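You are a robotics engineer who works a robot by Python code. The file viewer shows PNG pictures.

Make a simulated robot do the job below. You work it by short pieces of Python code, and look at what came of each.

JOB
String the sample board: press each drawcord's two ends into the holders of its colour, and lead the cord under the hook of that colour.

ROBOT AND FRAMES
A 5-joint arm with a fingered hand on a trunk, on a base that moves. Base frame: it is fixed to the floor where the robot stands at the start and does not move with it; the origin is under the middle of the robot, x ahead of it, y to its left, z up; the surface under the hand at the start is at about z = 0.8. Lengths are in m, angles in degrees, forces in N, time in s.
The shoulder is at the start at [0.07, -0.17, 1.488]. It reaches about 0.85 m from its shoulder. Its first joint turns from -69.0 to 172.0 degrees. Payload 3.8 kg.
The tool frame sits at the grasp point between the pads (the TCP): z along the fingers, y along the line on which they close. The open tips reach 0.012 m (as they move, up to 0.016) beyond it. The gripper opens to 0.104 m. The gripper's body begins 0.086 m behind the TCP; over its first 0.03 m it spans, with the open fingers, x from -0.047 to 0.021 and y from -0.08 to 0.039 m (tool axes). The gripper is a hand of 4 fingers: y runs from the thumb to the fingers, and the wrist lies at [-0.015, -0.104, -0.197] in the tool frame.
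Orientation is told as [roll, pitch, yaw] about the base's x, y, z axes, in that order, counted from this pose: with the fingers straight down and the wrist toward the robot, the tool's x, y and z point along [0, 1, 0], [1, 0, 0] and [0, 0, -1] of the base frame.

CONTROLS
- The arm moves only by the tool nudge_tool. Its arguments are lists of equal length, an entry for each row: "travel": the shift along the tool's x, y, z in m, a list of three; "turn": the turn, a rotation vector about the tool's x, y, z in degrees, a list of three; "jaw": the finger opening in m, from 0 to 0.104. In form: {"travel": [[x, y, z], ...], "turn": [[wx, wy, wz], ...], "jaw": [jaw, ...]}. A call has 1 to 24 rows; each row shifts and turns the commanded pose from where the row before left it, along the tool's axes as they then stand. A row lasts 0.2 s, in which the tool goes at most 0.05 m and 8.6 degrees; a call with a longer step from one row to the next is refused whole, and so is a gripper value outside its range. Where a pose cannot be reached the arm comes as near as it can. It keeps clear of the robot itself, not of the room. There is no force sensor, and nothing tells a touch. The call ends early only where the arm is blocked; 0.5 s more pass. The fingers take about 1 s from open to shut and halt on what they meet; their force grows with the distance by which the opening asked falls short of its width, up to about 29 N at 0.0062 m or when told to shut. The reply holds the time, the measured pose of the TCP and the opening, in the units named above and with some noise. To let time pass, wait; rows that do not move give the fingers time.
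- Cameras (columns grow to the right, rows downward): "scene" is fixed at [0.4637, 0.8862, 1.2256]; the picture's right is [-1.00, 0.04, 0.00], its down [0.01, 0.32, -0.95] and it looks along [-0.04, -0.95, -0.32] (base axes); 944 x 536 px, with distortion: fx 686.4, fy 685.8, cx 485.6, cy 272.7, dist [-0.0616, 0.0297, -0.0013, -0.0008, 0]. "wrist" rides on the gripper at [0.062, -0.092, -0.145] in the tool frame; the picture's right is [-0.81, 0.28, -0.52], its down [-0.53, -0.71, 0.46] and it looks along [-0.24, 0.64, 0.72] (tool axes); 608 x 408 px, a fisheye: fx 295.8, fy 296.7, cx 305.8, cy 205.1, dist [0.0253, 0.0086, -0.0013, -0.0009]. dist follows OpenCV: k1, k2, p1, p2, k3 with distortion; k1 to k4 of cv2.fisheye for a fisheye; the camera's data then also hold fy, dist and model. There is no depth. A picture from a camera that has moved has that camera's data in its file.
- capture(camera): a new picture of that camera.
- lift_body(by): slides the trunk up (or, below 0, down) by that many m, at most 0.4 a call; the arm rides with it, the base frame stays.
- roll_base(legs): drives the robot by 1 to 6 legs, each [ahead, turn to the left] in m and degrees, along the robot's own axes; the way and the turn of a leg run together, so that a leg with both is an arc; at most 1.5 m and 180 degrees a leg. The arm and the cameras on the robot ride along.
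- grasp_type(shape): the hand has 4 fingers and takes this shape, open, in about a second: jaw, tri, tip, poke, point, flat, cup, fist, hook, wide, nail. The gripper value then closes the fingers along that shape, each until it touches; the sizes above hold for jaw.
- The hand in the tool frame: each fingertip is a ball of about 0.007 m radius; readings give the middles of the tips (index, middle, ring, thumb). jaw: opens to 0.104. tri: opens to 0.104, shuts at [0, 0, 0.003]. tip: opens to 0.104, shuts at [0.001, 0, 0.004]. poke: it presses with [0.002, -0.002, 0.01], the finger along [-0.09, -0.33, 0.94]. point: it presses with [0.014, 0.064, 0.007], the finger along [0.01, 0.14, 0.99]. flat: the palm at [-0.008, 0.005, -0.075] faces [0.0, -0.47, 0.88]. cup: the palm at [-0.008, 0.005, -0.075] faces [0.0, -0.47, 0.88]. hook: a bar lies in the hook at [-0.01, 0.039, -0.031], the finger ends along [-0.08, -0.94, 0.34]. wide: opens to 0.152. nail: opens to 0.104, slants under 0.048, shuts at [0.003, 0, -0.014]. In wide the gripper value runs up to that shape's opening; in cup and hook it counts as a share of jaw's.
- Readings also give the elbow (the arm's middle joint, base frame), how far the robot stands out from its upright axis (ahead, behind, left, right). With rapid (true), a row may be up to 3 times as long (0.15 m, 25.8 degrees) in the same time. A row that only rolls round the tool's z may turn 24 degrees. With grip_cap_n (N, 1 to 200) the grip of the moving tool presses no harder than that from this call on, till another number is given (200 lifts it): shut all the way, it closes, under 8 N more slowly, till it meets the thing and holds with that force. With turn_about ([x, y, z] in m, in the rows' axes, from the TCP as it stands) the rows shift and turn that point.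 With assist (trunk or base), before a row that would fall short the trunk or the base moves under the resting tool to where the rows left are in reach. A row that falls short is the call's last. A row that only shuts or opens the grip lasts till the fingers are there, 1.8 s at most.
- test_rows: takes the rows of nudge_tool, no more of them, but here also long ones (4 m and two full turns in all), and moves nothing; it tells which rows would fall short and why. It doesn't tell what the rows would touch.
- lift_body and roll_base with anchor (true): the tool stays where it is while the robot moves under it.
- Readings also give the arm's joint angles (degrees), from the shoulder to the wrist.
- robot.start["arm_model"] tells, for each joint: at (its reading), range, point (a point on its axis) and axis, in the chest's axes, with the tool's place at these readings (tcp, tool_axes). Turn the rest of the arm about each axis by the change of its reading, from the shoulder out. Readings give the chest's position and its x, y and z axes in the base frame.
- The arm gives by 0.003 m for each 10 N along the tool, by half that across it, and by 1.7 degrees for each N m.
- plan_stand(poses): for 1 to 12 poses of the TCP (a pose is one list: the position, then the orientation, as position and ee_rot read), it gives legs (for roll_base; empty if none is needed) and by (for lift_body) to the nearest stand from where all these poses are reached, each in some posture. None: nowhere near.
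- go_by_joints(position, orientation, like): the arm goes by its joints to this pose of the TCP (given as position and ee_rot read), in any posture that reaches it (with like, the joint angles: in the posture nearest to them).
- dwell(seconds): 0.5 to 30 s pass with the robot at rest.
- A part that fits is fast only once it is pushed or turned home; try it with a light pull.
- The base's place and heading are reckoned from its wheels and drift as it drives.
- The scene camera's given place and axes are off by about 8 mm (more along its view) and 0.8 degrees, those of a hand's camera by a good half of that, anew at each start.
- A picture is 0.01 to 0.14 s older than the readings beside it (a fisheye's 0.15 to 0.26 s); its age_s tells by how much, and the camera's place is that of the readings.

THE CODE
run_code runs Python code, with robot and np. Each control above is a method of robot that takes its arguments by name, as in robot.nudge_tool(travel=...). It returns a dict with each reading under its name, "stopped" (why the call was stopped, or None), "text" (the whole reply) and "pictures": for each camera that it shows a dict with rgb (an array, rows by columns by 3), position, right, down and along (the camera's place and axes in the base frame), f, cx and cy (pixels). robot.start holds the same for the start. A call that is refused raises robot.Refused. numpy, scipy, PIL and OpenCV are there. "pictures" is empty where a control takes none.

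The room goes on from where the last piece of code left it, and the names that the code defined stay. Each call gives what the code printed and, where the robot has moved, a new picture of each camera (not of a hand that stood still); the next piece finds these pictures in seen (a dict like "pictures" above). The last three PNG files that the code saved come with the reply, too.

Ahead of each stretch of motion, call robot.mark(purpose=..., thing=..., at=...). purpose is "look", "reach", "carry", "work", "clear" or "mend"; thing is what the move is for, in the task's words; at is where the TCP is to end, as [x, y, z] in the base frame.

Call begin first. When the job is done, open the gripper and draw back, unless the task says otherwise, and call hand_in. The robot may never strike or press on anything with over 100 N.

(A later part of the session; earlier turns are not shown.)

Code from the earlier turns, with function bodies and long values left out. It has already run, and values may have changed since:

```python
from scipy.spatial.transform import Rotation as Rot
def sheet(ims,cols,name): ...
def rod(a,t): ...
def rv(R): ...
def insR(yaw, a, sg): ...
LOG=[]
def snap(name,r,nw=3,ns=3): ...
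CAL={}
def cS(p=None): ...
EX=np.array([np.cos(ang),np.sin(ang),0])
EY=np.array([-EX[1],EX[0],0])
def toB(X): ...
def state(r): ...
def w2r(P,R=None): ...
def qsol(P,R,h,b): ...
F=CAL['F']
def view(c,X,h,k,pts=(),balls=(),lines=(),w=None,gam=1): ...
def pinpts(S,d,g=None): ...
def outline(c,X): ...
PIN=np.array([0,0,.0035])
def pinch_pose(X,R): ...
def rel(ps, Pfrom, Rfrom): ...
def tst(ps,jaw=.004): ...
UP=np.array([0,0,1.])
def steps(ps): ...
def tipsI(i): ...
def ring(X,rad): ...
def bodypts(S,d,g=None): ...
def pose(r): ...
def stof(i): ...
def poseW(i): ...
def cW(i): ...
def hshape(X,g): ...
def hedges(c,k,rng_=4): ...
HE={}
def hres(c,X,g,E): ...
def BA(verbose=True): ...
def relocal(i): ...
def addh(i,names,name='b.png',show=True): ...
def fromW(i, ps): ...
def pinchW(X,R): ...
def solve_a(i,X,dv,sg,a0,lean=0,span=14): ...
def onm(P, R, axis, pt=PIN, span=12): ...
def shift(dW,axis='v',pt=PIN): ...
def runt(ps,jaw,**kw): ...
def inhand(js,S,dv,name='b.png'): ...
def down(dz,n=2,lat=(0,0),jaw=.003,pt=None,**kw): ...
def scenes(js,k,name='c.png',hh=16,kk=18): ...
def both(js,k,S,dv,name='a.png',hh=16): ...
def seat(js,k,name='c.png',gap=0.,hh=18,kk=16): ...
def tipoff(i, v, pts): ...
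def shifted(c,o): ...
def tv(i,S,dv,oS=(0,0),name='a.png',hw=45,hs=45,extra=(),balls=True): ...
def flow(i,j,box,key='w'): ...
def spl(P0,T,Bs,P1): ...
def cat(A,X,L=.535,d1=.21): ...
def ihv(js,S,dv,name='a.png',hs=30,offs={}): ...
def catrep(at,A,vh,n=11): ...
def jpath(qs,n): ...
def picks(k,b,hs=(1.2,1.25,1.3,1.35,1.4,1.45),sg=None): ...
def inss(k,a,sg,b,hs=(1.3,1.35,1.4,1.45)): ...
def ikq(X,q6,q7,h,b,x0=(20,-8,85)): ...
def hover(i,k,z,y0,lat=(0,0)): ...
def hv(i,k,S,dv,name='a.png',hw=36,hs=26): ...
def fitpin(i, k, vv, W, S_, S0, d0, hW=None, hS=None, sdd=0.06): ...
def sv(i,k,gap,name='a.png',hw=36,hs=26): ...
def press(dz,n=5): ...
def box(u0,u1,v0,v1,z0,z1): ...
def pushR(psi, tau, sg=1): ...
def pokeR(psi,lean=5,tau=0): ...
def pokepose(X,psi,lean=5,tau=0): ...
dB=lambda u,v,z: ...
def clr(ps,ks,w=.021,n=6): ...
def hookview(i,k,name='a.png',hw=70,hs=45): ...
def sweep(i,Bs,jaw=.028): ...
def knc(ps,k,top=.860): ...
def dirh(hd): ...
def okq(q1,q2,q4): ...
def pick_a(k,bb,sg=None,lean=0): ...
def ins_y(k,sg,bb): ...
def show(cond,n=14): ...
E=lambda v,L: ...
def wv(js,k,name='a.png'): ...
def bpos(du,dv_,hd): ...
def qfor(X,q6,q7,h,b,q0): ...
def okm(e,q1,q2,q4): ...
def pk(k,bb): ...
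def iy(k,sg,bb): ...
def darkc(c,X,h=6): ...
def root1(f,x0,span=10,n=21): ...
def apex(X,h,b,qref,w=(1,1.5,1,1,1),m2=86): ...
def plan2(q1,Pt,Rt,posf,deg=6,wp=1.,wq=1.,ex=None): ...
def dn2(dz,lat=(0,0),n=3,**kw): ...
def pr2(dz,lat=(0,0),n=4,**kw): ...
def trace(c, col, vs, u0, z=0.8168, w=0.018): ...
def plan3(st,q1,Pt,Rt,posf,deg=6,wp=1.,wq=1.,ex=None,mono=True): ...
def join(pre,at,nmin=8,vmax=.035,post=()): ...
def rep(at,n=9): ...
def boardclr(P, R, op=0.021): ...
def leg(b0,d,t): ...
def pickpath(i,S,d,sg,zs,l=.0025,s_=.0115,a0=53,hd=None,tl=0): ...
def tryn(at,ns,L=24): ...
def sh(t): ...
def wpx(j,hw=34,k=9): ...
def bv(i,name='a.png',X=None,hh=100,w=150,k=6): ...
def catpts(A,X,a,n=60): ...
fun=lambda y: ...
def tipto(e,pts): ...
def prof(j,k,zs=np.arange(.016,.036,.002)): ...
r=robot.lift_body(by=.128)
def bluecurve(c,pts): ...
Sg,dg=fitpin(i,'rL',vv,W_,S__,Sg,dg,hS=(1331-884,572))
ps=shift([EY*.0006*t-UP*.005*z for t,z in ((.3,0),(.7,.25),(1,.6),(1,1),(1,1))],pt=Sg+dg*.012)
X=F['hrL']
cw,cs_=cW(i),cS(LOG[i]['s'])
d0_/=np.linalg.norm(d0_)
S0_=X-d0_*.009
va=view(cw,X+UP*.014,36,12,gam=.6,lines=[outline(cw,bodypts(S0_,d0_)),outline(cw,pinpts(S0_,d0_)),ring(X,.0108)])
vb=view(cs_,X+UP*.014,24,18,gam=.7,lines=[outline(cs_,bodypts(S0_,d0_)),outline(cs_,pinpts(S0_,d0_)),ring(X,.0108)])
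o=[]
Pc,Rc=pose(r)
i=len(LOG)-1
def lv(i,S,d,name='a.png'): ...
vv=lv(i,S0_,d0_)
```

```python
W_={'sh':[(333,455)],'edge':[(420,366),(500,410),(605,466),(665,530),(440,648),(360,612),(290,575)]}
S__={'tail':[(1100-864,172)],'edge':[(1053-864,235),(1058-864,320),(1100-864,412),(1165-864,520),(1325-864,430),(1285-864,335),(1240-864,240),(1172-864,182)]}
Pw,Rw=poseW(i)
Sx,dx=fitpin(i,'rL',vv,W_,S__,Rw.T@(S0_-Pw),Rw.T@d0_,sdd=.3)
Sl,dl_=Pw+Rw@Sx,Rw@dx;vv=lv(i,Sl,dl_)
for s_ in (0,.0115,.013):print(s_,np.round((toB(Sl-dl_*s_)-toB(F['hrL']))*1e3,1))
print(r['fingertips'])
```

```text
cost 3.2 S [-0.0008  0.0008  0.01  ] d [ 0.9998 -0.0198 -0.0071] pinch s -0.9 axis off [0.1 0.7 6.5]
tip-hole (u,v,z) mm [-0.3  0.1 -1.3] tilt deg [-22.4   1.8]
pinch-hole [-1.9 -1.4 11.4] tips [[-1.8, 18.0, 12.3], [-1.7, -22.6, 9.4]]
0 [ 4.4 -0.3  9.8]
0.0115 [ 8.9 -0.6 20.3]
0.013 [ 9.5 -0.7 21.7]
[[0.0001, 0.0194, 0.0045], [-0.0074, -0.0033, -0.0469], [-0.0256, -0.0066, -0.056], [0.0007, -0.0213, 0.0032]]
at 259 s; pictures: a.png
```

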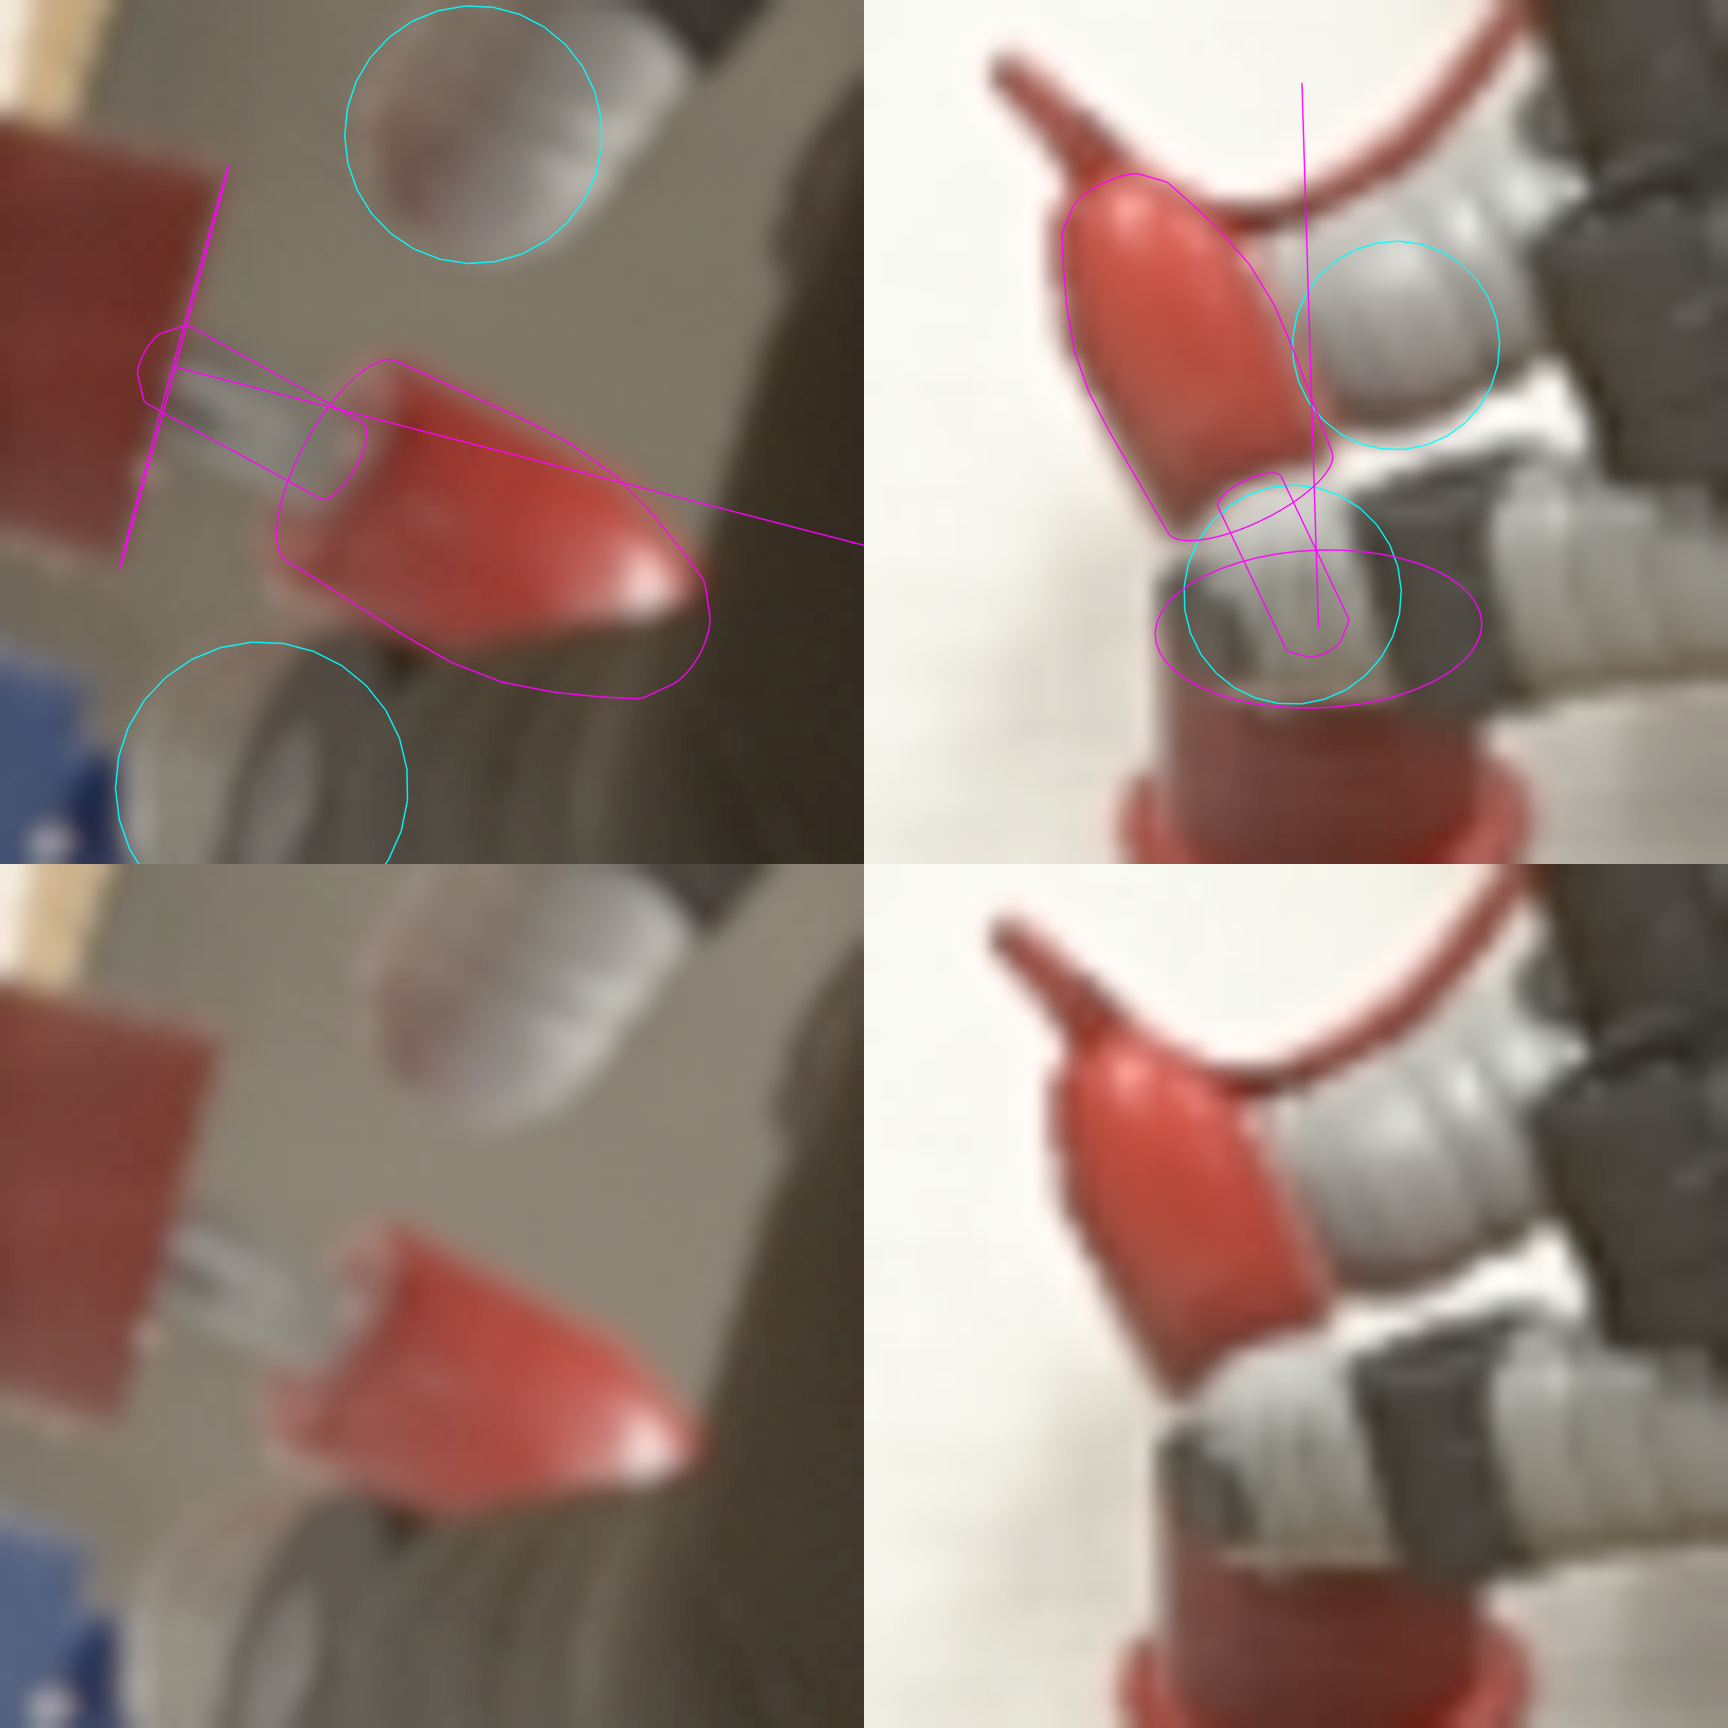

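```python
q,h,b=state(r);Pv,Rv=w2r(*poseW(i));e0=qsol(Pv,Rv,h,b)[0]
C_=Sl-dl_*.0122;fw=EX-dl_*(EX@dl_);fw/=np.linalg.norm(fw);G_=C_+fw*.0015+EY*.0006;print((toB(G_)-toB(F['hrL']))*1e3)
Gs=poseW(i)[0]+poseW(i)[1]@PIN;Rs=poseW(i)[1]
out=[]
for t,tz in ((.12,.25),(.35,.6),(.65,.9),(.9,1),(1,1),(1,1)):
    Xp=Gs+(G_-Gs)*[t,t,tz]
    def fun(y):
        Rg=insR(y,61,1);Rm=Rot.from_rotvec(rv(Rg@(rod(UP,np.radians(y+7.3))@Rs).T)*t).as_matrix()@rod(UP,np.radians(y+7.3))@Rs
        return pinch_pose(Xp,Rm)
    y=root1(lambda y:qsol(*fun(y),h,b)[0]-e0,-8);out.append(fun(y));print(round(y,1),qsol(*fun(y),h,b)[1].round(),end=' ')
ps=rel(out,Pv,Rv);print();knc(ps,'bL');print(steps(ps),tst(ps))
runt(ps,.026);snap('astride f rL',r,nw=3,ns=3);i=len(LOG)-1;CAL['n'][i]=CAL['n'][i-1].copy()
addh(i,['hrL'],show=False);vv=lv(i,Sl,dl_)
```

```text
[10.5321 -0.0168 20.3991]
-7.6 [  8.   9.  65.   0. -63.] -8.1 [  9.   9.  66.  -3. -63.] -8.9 [  9.  10.  68.  -8. -62.] -9.6 [ 10.  10.  68. -11. -61.] -9.9 [ 11.  10.  68. -12. -61.] -9.9 [ 11.  10.  68. -12. -61.] 
bL [48. 46. 42. 39. 38. 38.]
(np.float64(0.0047), np.float64(2.43)) every row is in reach
t 260.0 stopped None P [0.4895 0.1576 0.8523] B [-0.0559  0.1897  0.8523] e [-61.2, 0.2, 80.0] w 0.0263 q [ 10.2   9.6  69.1 -12.6 -61.5] h 1.3655
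["joints allow a turn about the tool's z of: [0.0, 0.0]"]
  err mm [-1.3 -0.4 -0.2] deg [-0.18 -0.06  0.06]
138 n [-2.4 -0.5 -0.2  0.1  0.1  0. ] {'hrL': 27}
pinch-hole [ 6.8 -1.4 20.8] tips [[7.3, 17.9, 20.4], [6.0, -22.7, 20.4]]
at 260 s; pictures: scene, wrist, a.png
```

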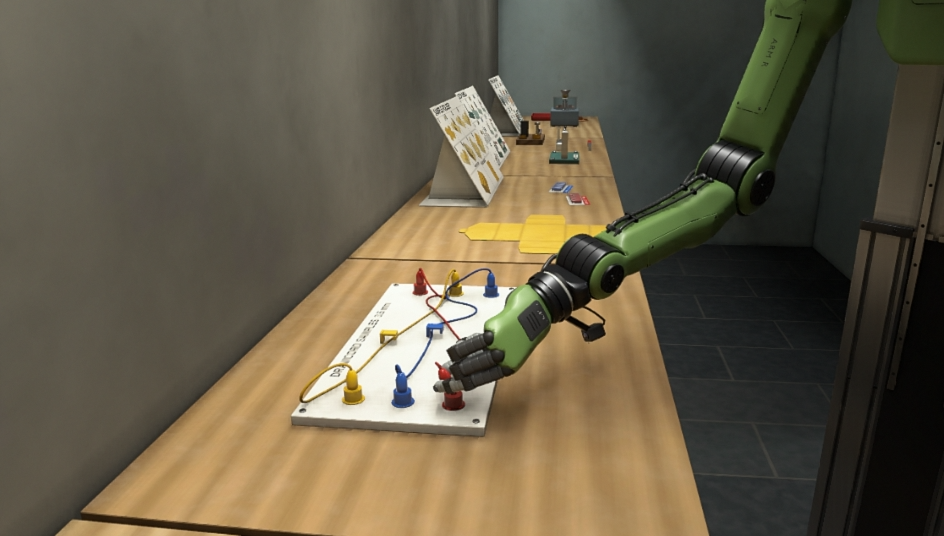

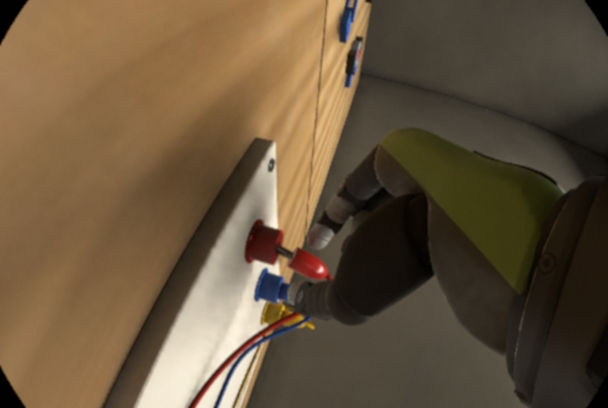

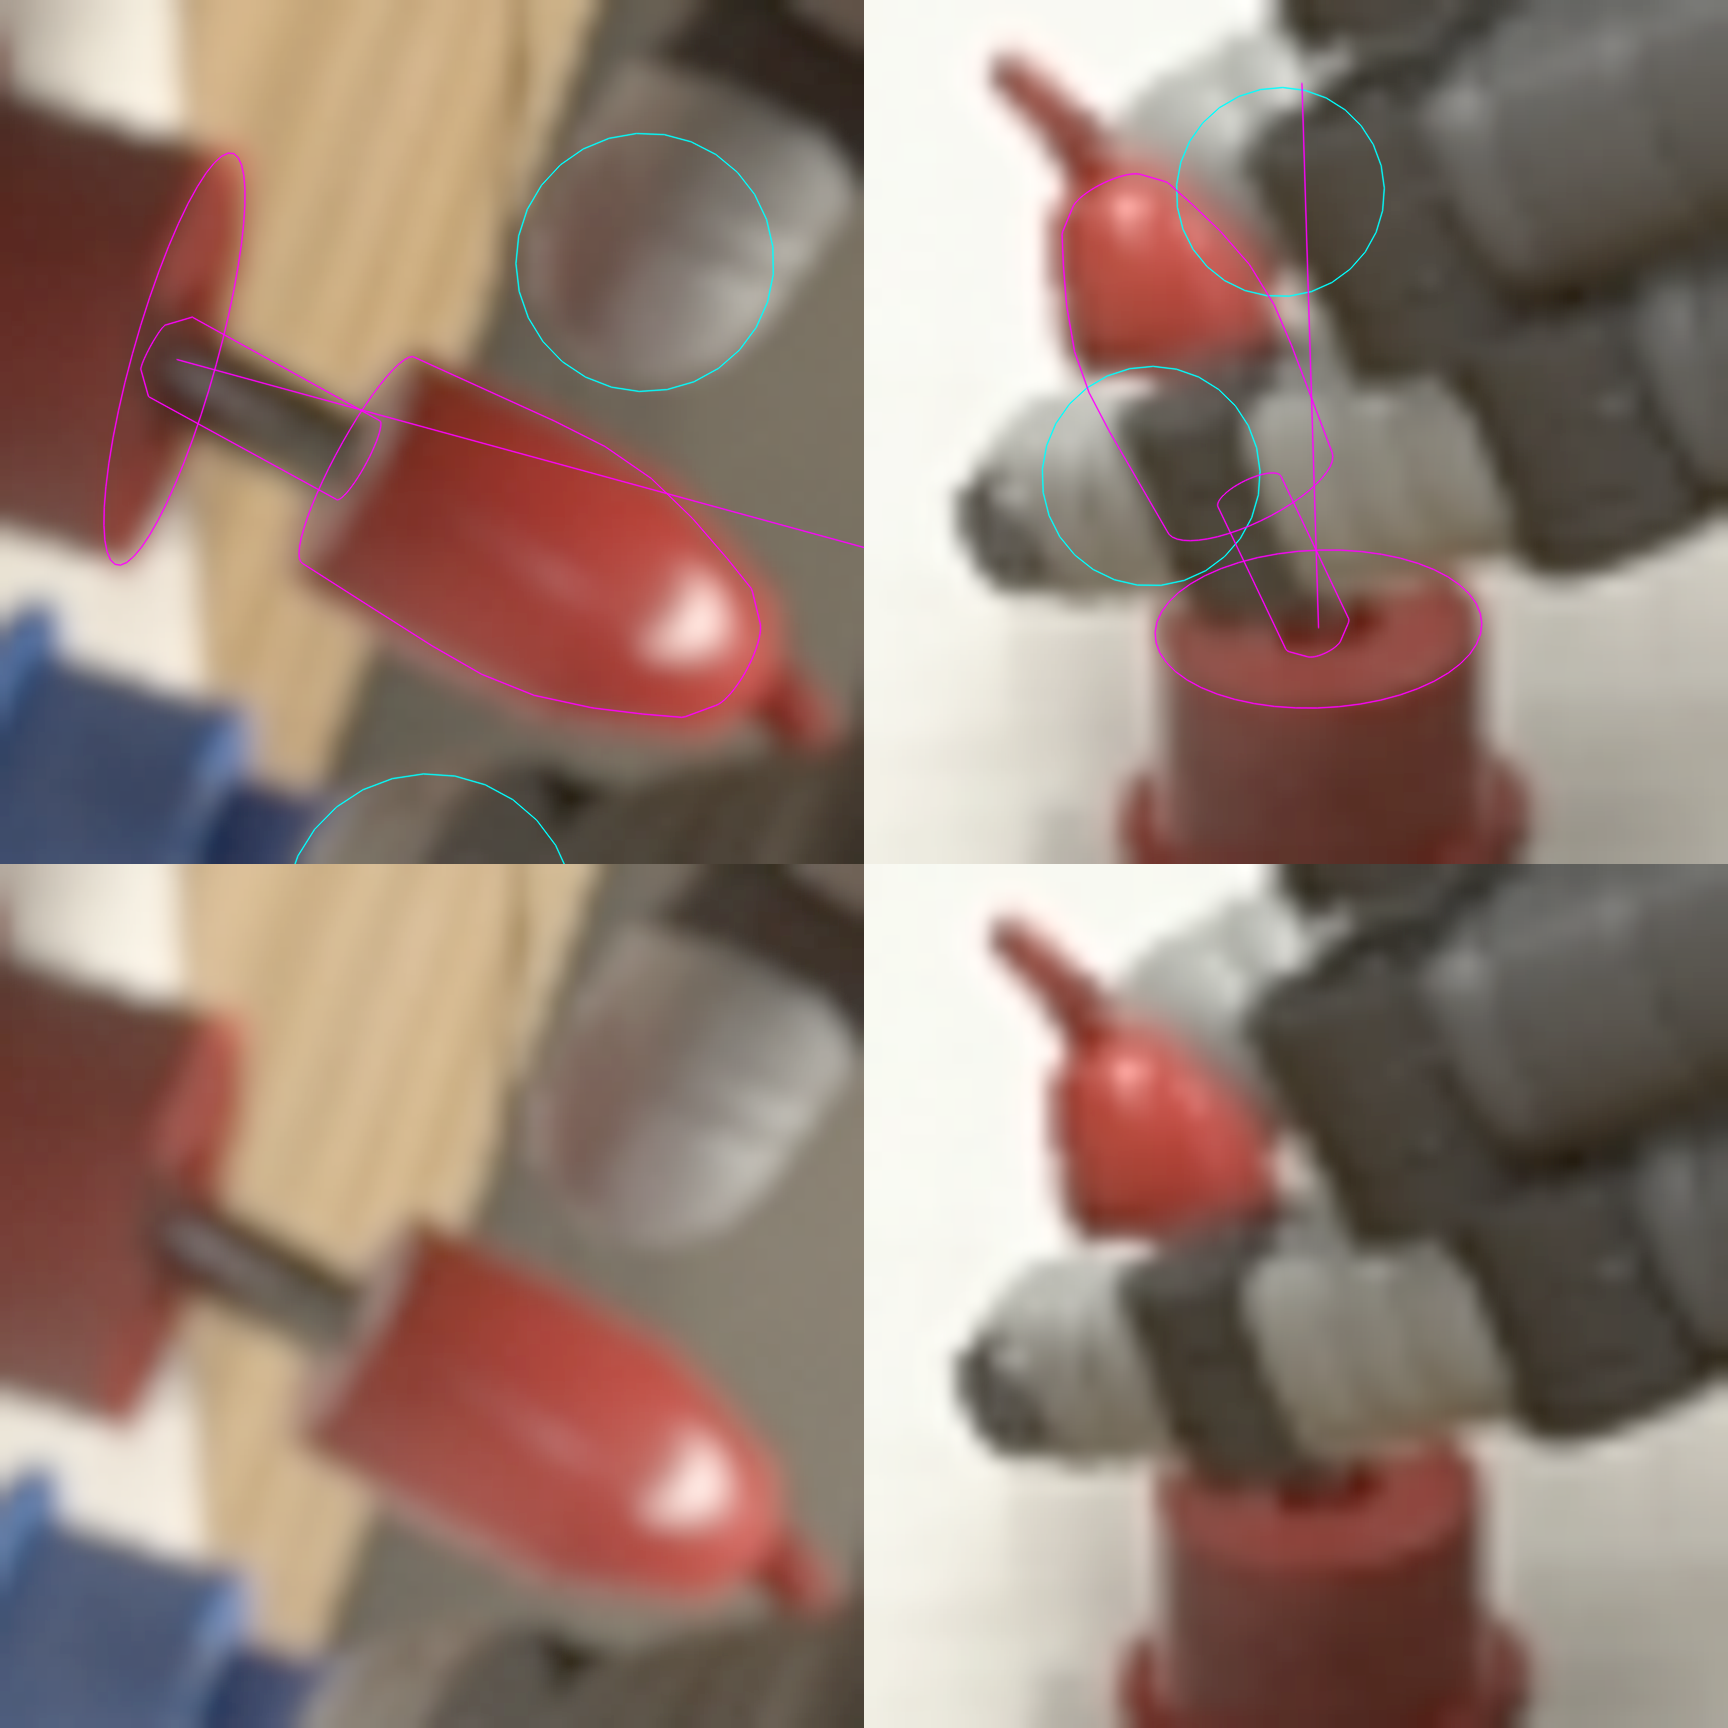

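```python
HE.pop((i,'hrL'),None);CAL['n'][i]=np.array([.0014,-.0002,-.0006,0,0,0])
Pc,Rc=pose(r)
runt([(Pc,Rc)]*2,0.,grip_cap_n=4);snap('regrip f rL',r,nw=3,ns=4);i=len(LOG)-1;CAL['n'][i]=CAL['n'][i-1].copy()
vv=lv(i,Sl,dl_);print(r['fingertips'])
```

```text
t 261.7 stopped None P [0.4892 0.1576 0.8523] B [-0.0562  0.1897  0.8523] e [-61.2, 0.1, 80.0] w 0.0087 q [ 10.1   9.6  69.1 -12.5 -61.5] h 1.3655
["joints allow a turn about the tool's z of: [0.0, 0.0]"]
  err mm [-0.3  0.  -0.1] deg [ 0.05 -0.02  0.01]
pinch-hole [10.2 -0.5 20.3] tips [[10.2, 11.6, 18.9], [10.0, -11.9, 20.1]]
[[0.0012, 0.0121, 0.0041], [-0.0086, -0.0039, -0.0529], [-0.0245, -0.0061, -0.0609], [0.0003, -0.0114, 0.0035]]
at 262 s; pictures: scene, wrist, a.png
```

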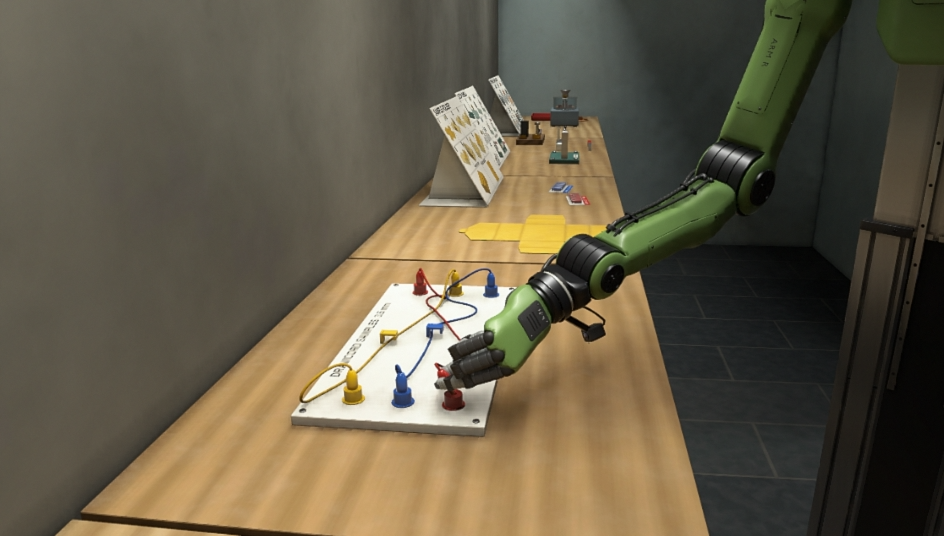

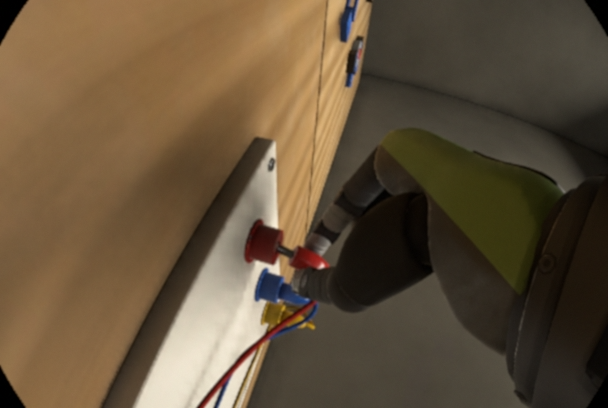

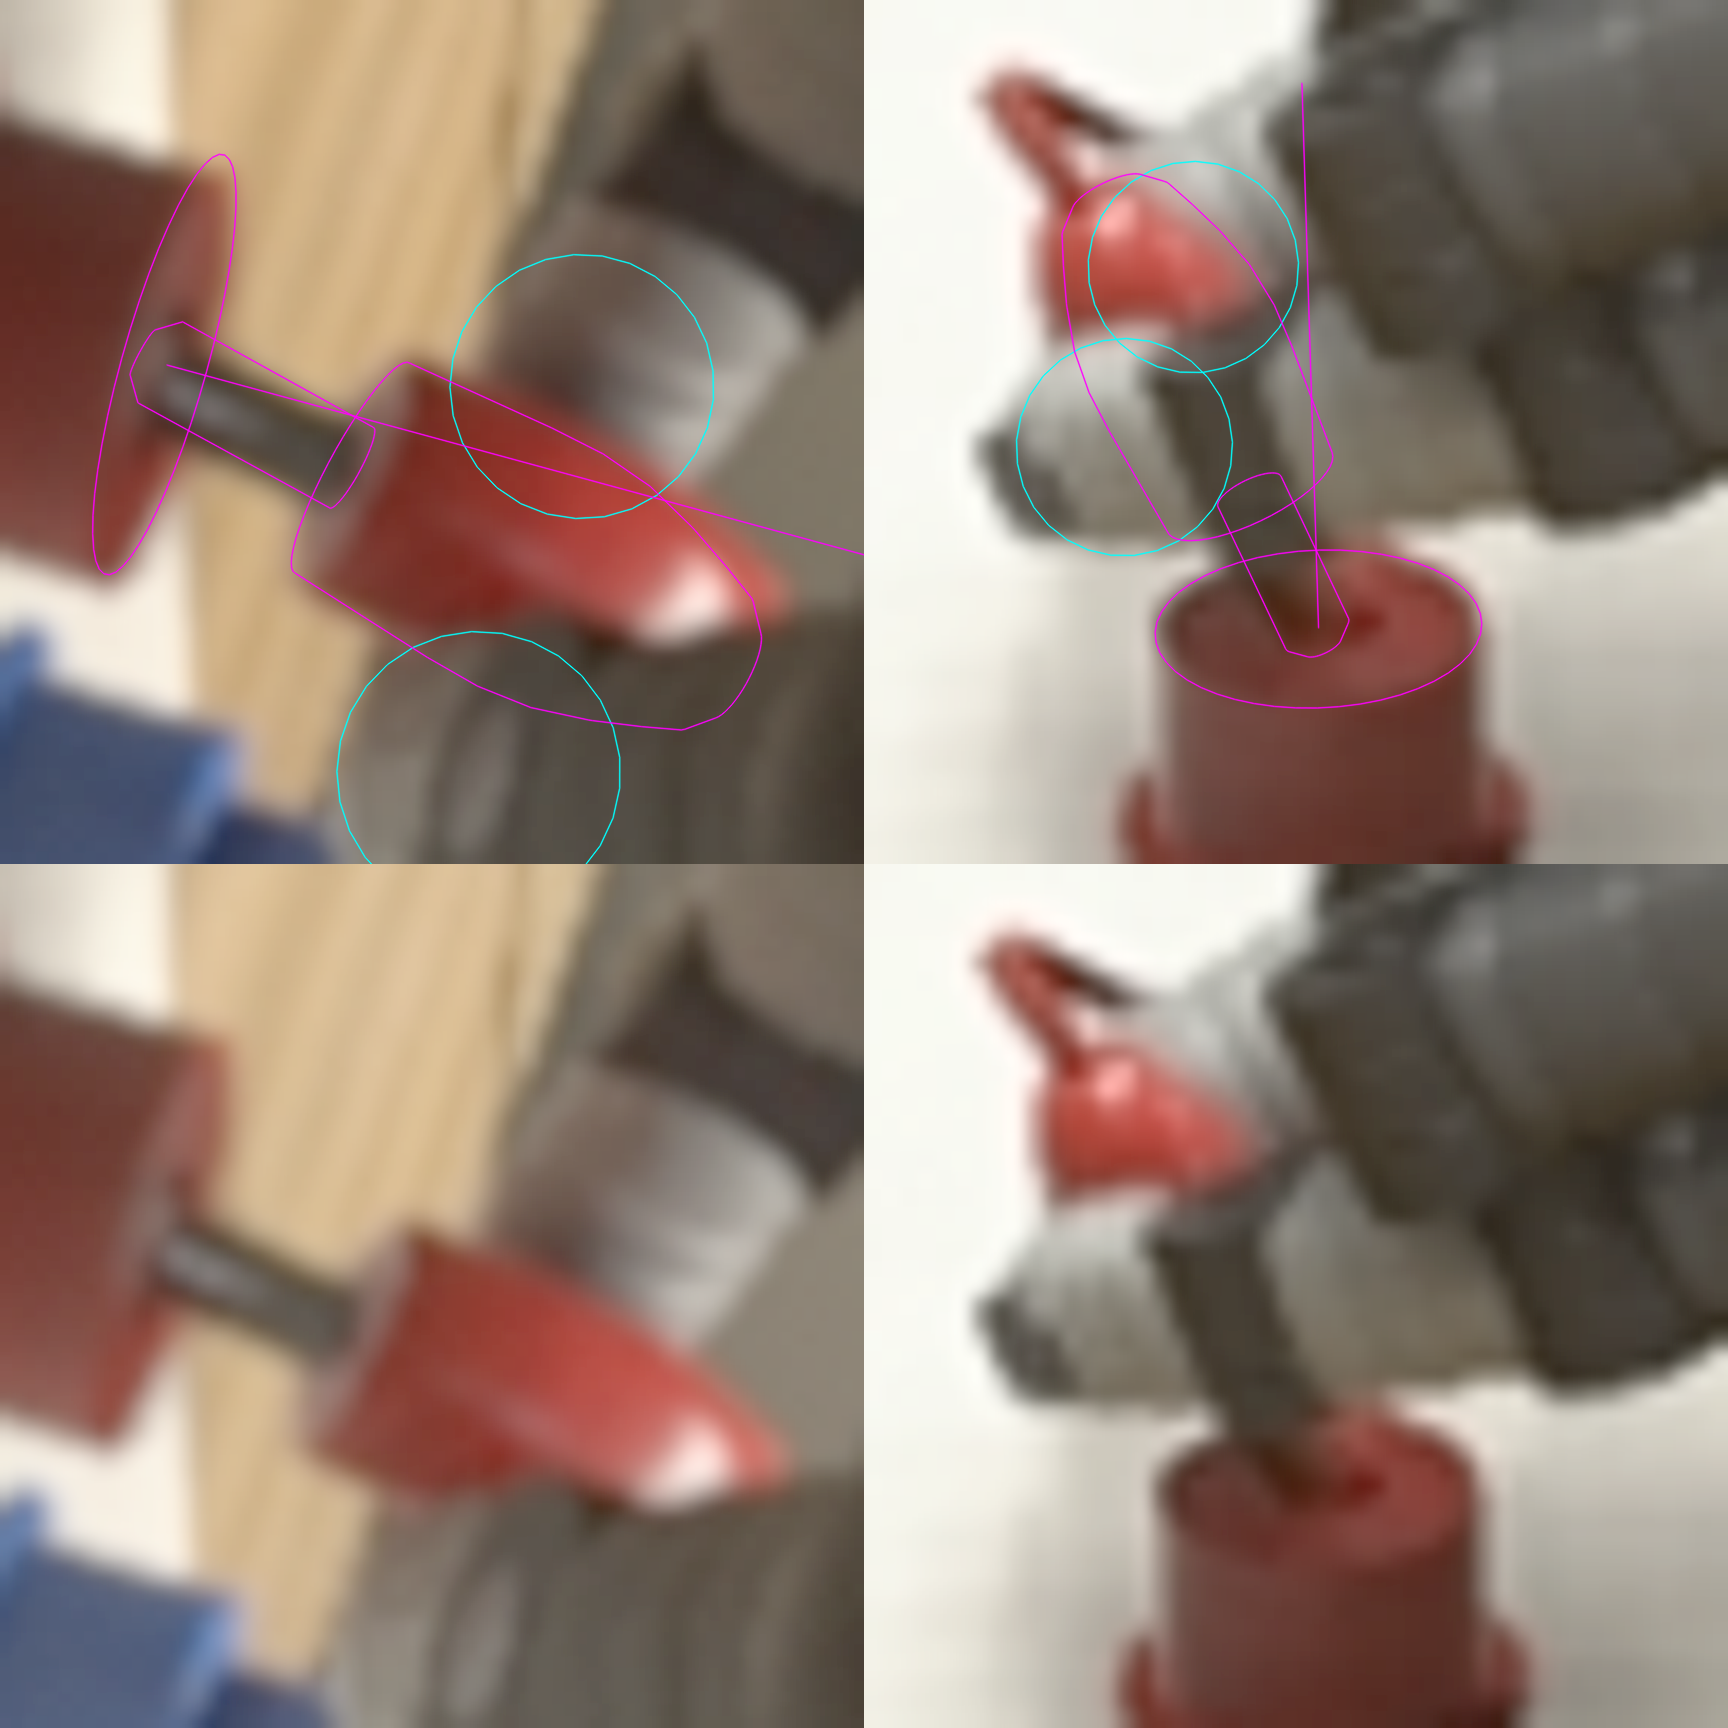

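```python
ps=shift([u_*1e-3*EX+v_*1e-3*EY+z_*1e-3*UP for u_,v_,z_ in ((-.8,0,-.2),(-2.5,-.1,-.1),(-5,-.3,.2),(-7.5,-.5,.4),(-9.4,-.6,.4),(-9.4,-.6,.4))],pt=PIN)
runt(ps,0.,grip_cap_n=4);snap('straight f rL',r,nw=3,ns=4);i=len(LOG)-1;CAL['n'][i]=CAL['n'][i-1].copy()
vv=lv(i,F['hrL']+UP*.009,-UP);print(r['fingertips'])
```

```text
turns [0.  0.1 0.2 0.4 0.5 0.5]
t 263.1 stopped None P [0.4806 0.1582 0.8533] B [-0.0648  0.1888  0.8533] e [-61.1, 0.1, 80.6] w 0.008 q [  8.6   9.3  71.5 -13.2 -61.6] h 1.3655
["joints allow a turn about the tool's z of: [0.0, 0.0]"]
  err mm [ 0.8 -0.3  0.6] deg [ 0.08  0.02 -0.05]
pinch-hole [ 1.6 -1.3 21.3] tips [[2.0, 11.9, 19.4], [1.5, -12.7, 21.1]]
[[0.0015, 0.0132, 0.0047], [-0.0079, -0.0036, -0.0551], [-0.0249, -0.0058, -0.0621], [0.0003, -0.0114, 0.0035]]
at 263 s; pictures: scene, wrist, a.png
```

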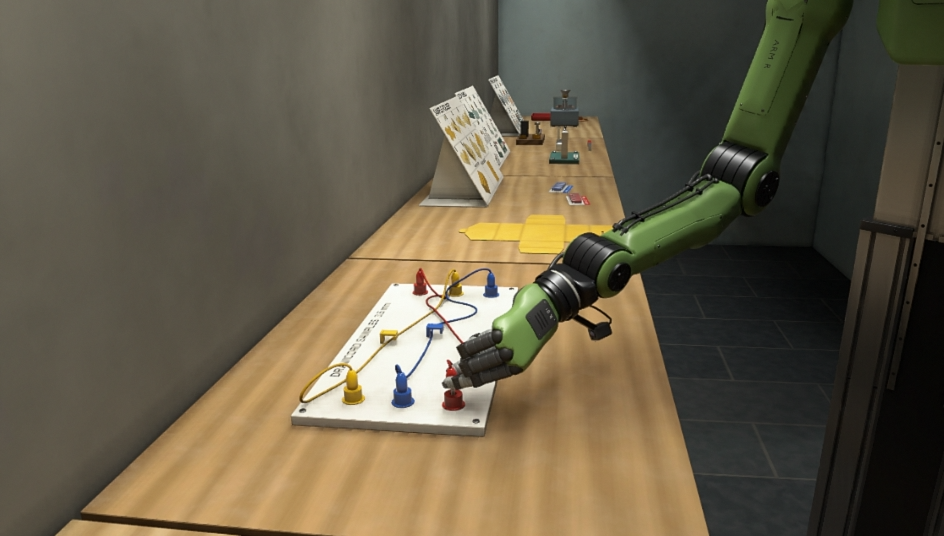

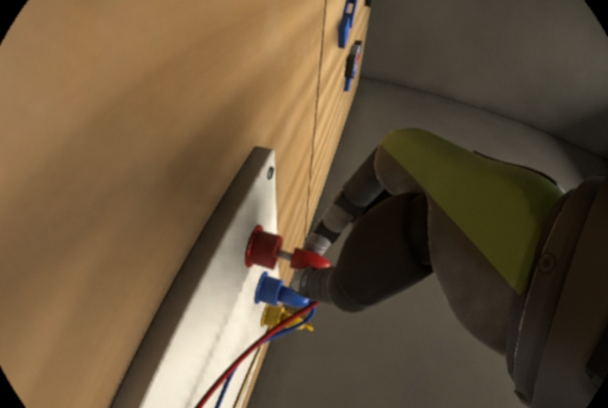

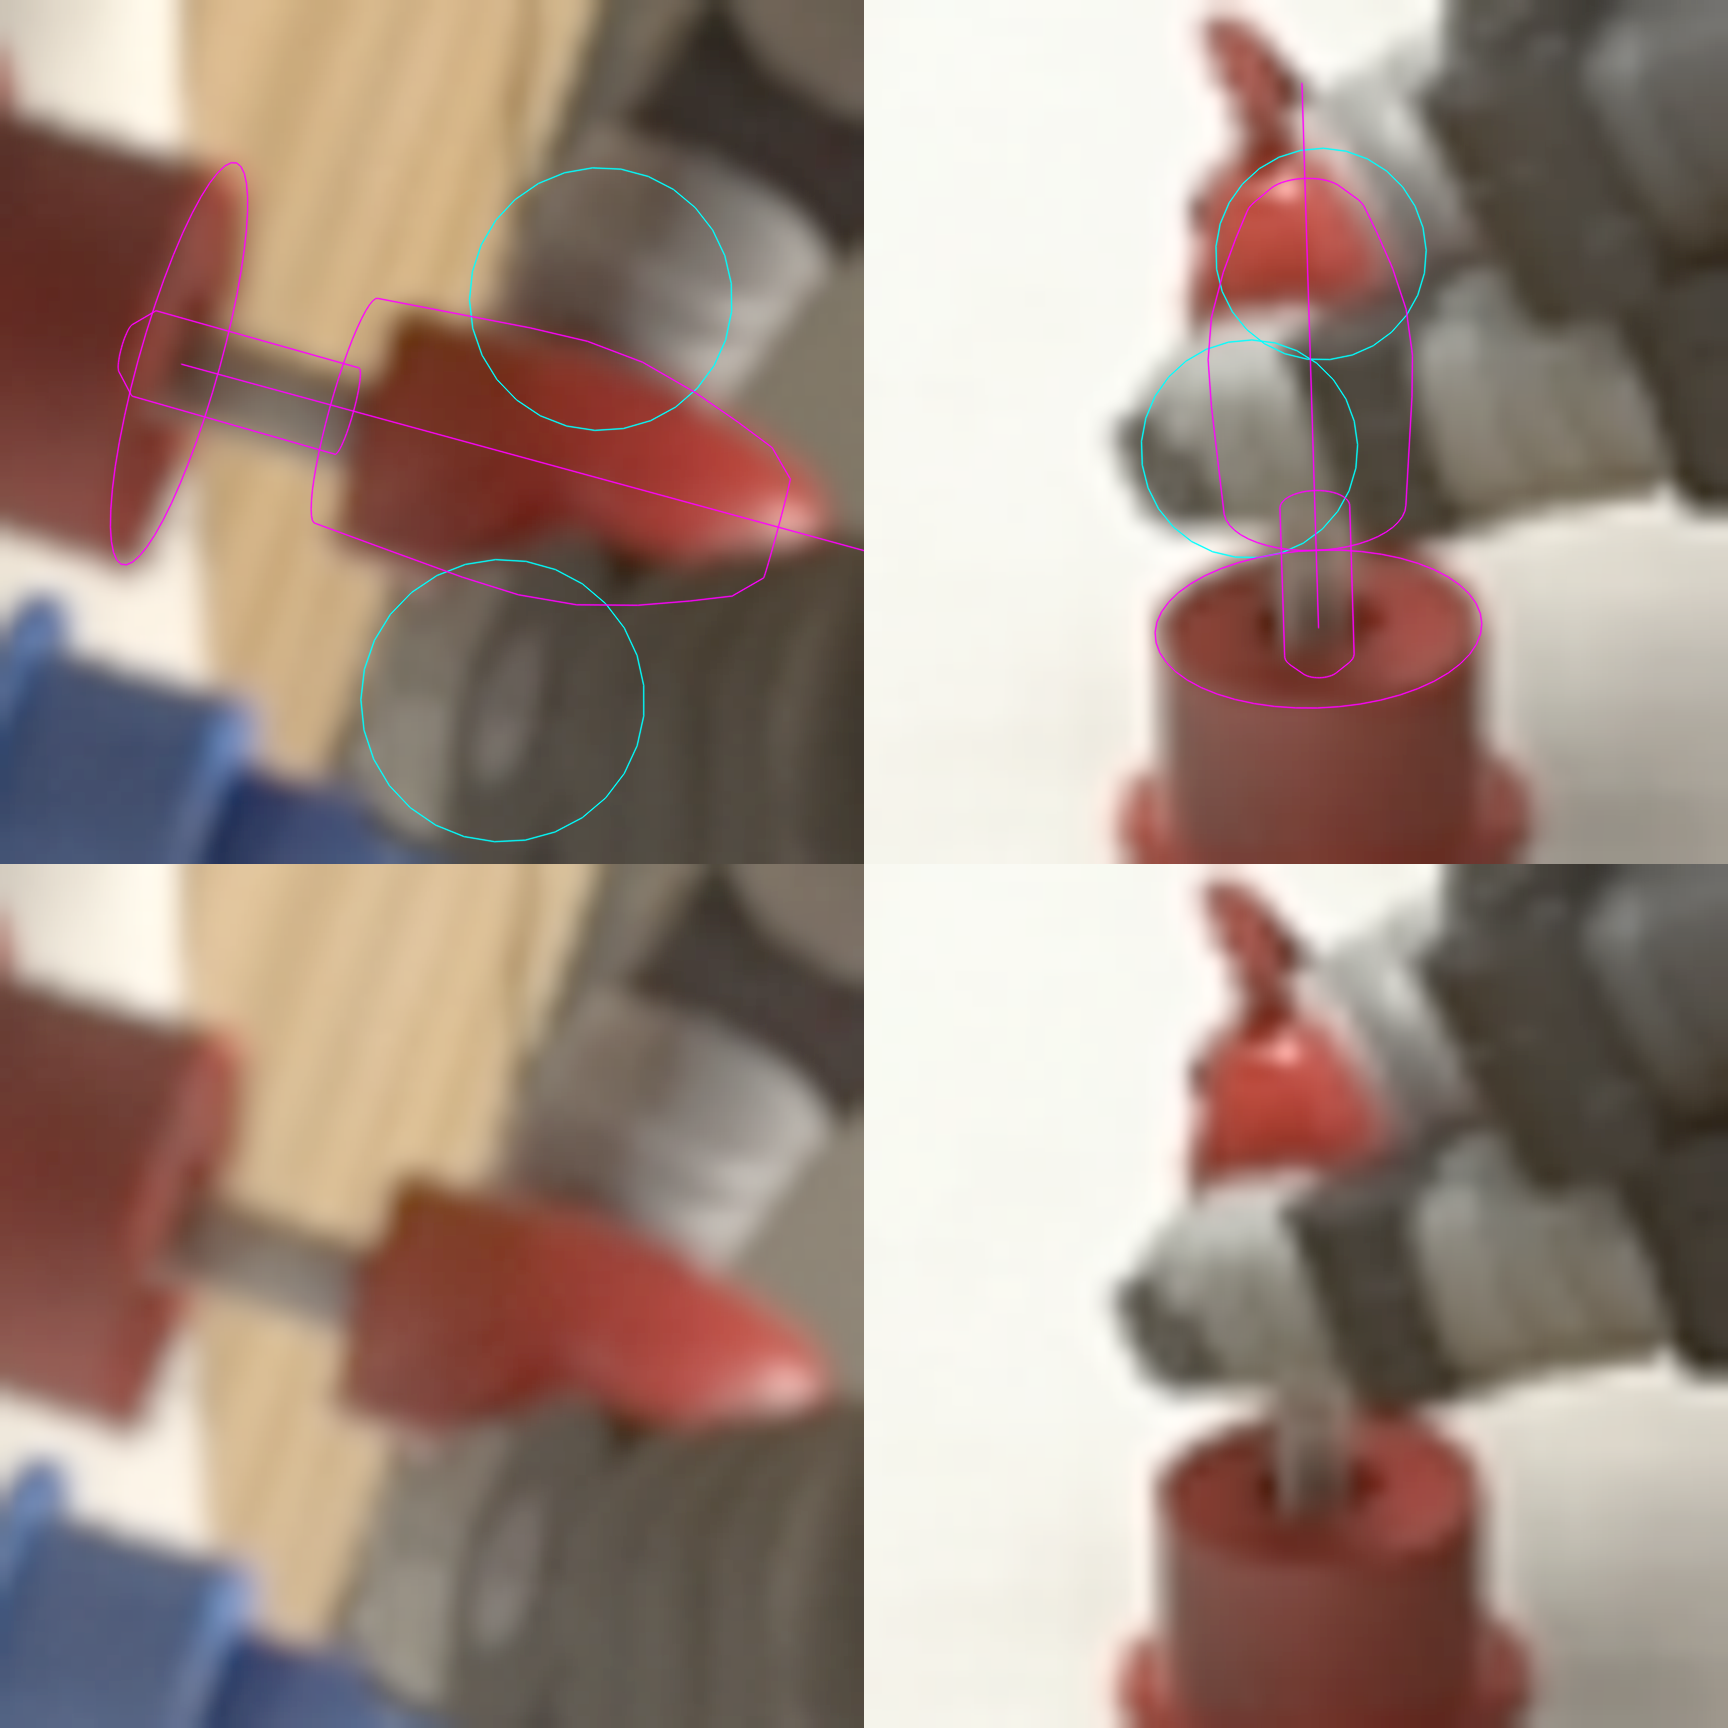

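```python
robot.mark(purpose='work',thing="red drawcord's left end into its holder",at=[float(x) for x in w2r(F['hrL']+UP*.013)])
ps=shift([u_*1e-3*EX+v_*1e-3*EY+z_*1e-3*UP for u_,v_,z_ in ((-.3,-.2,-.3),(-.5,-.5,-1.5),(-.5,-.7,-3),(-.5,-.8,-4),(-.5,-.8,-4))],pt=PIN)
runt(ps,0.,grip_cap_n=20);snap('dip3 f rL',r,nw=3,ns=4);i=len(LOG)-1;CAL['n'][i]=CAL['n'][i-1].copy()
vv=lv(i,F['hrL']+UP*.008,-UP);print(r['fingertips'])
```

```text
turns [0. 0. 0. 0. 0.]
t 264.2 stopped None P [0.4798 0.1594 0.8513] B [-0.0658  0.1898  0.8513] e [-61.3, -0.2, 80.5] w 0.0065 q [  8.7   9.2  70.7 -12.2 -61.7] h 1.3655
["joints allow a turn about the tool's z of: [0.0, 0.0]"]
  err mm [-0.2  1.9  2. ] deg [ 0.25 -0.23  0.01]
pinch-hole [ 0.6 -0.3 19.4] tips [[0.3, 12.7, 17.3], [0.5, -10.2, 21.1]]
[[0.002, 0.013, 0.0042], [-0.008, -0.002, -0.0584], [-0.0252, -0.0042, -0.065], [-0.0015, -0.0099, 0.0026]]
at 264 s; pictures: scene, wrist, a.png
```

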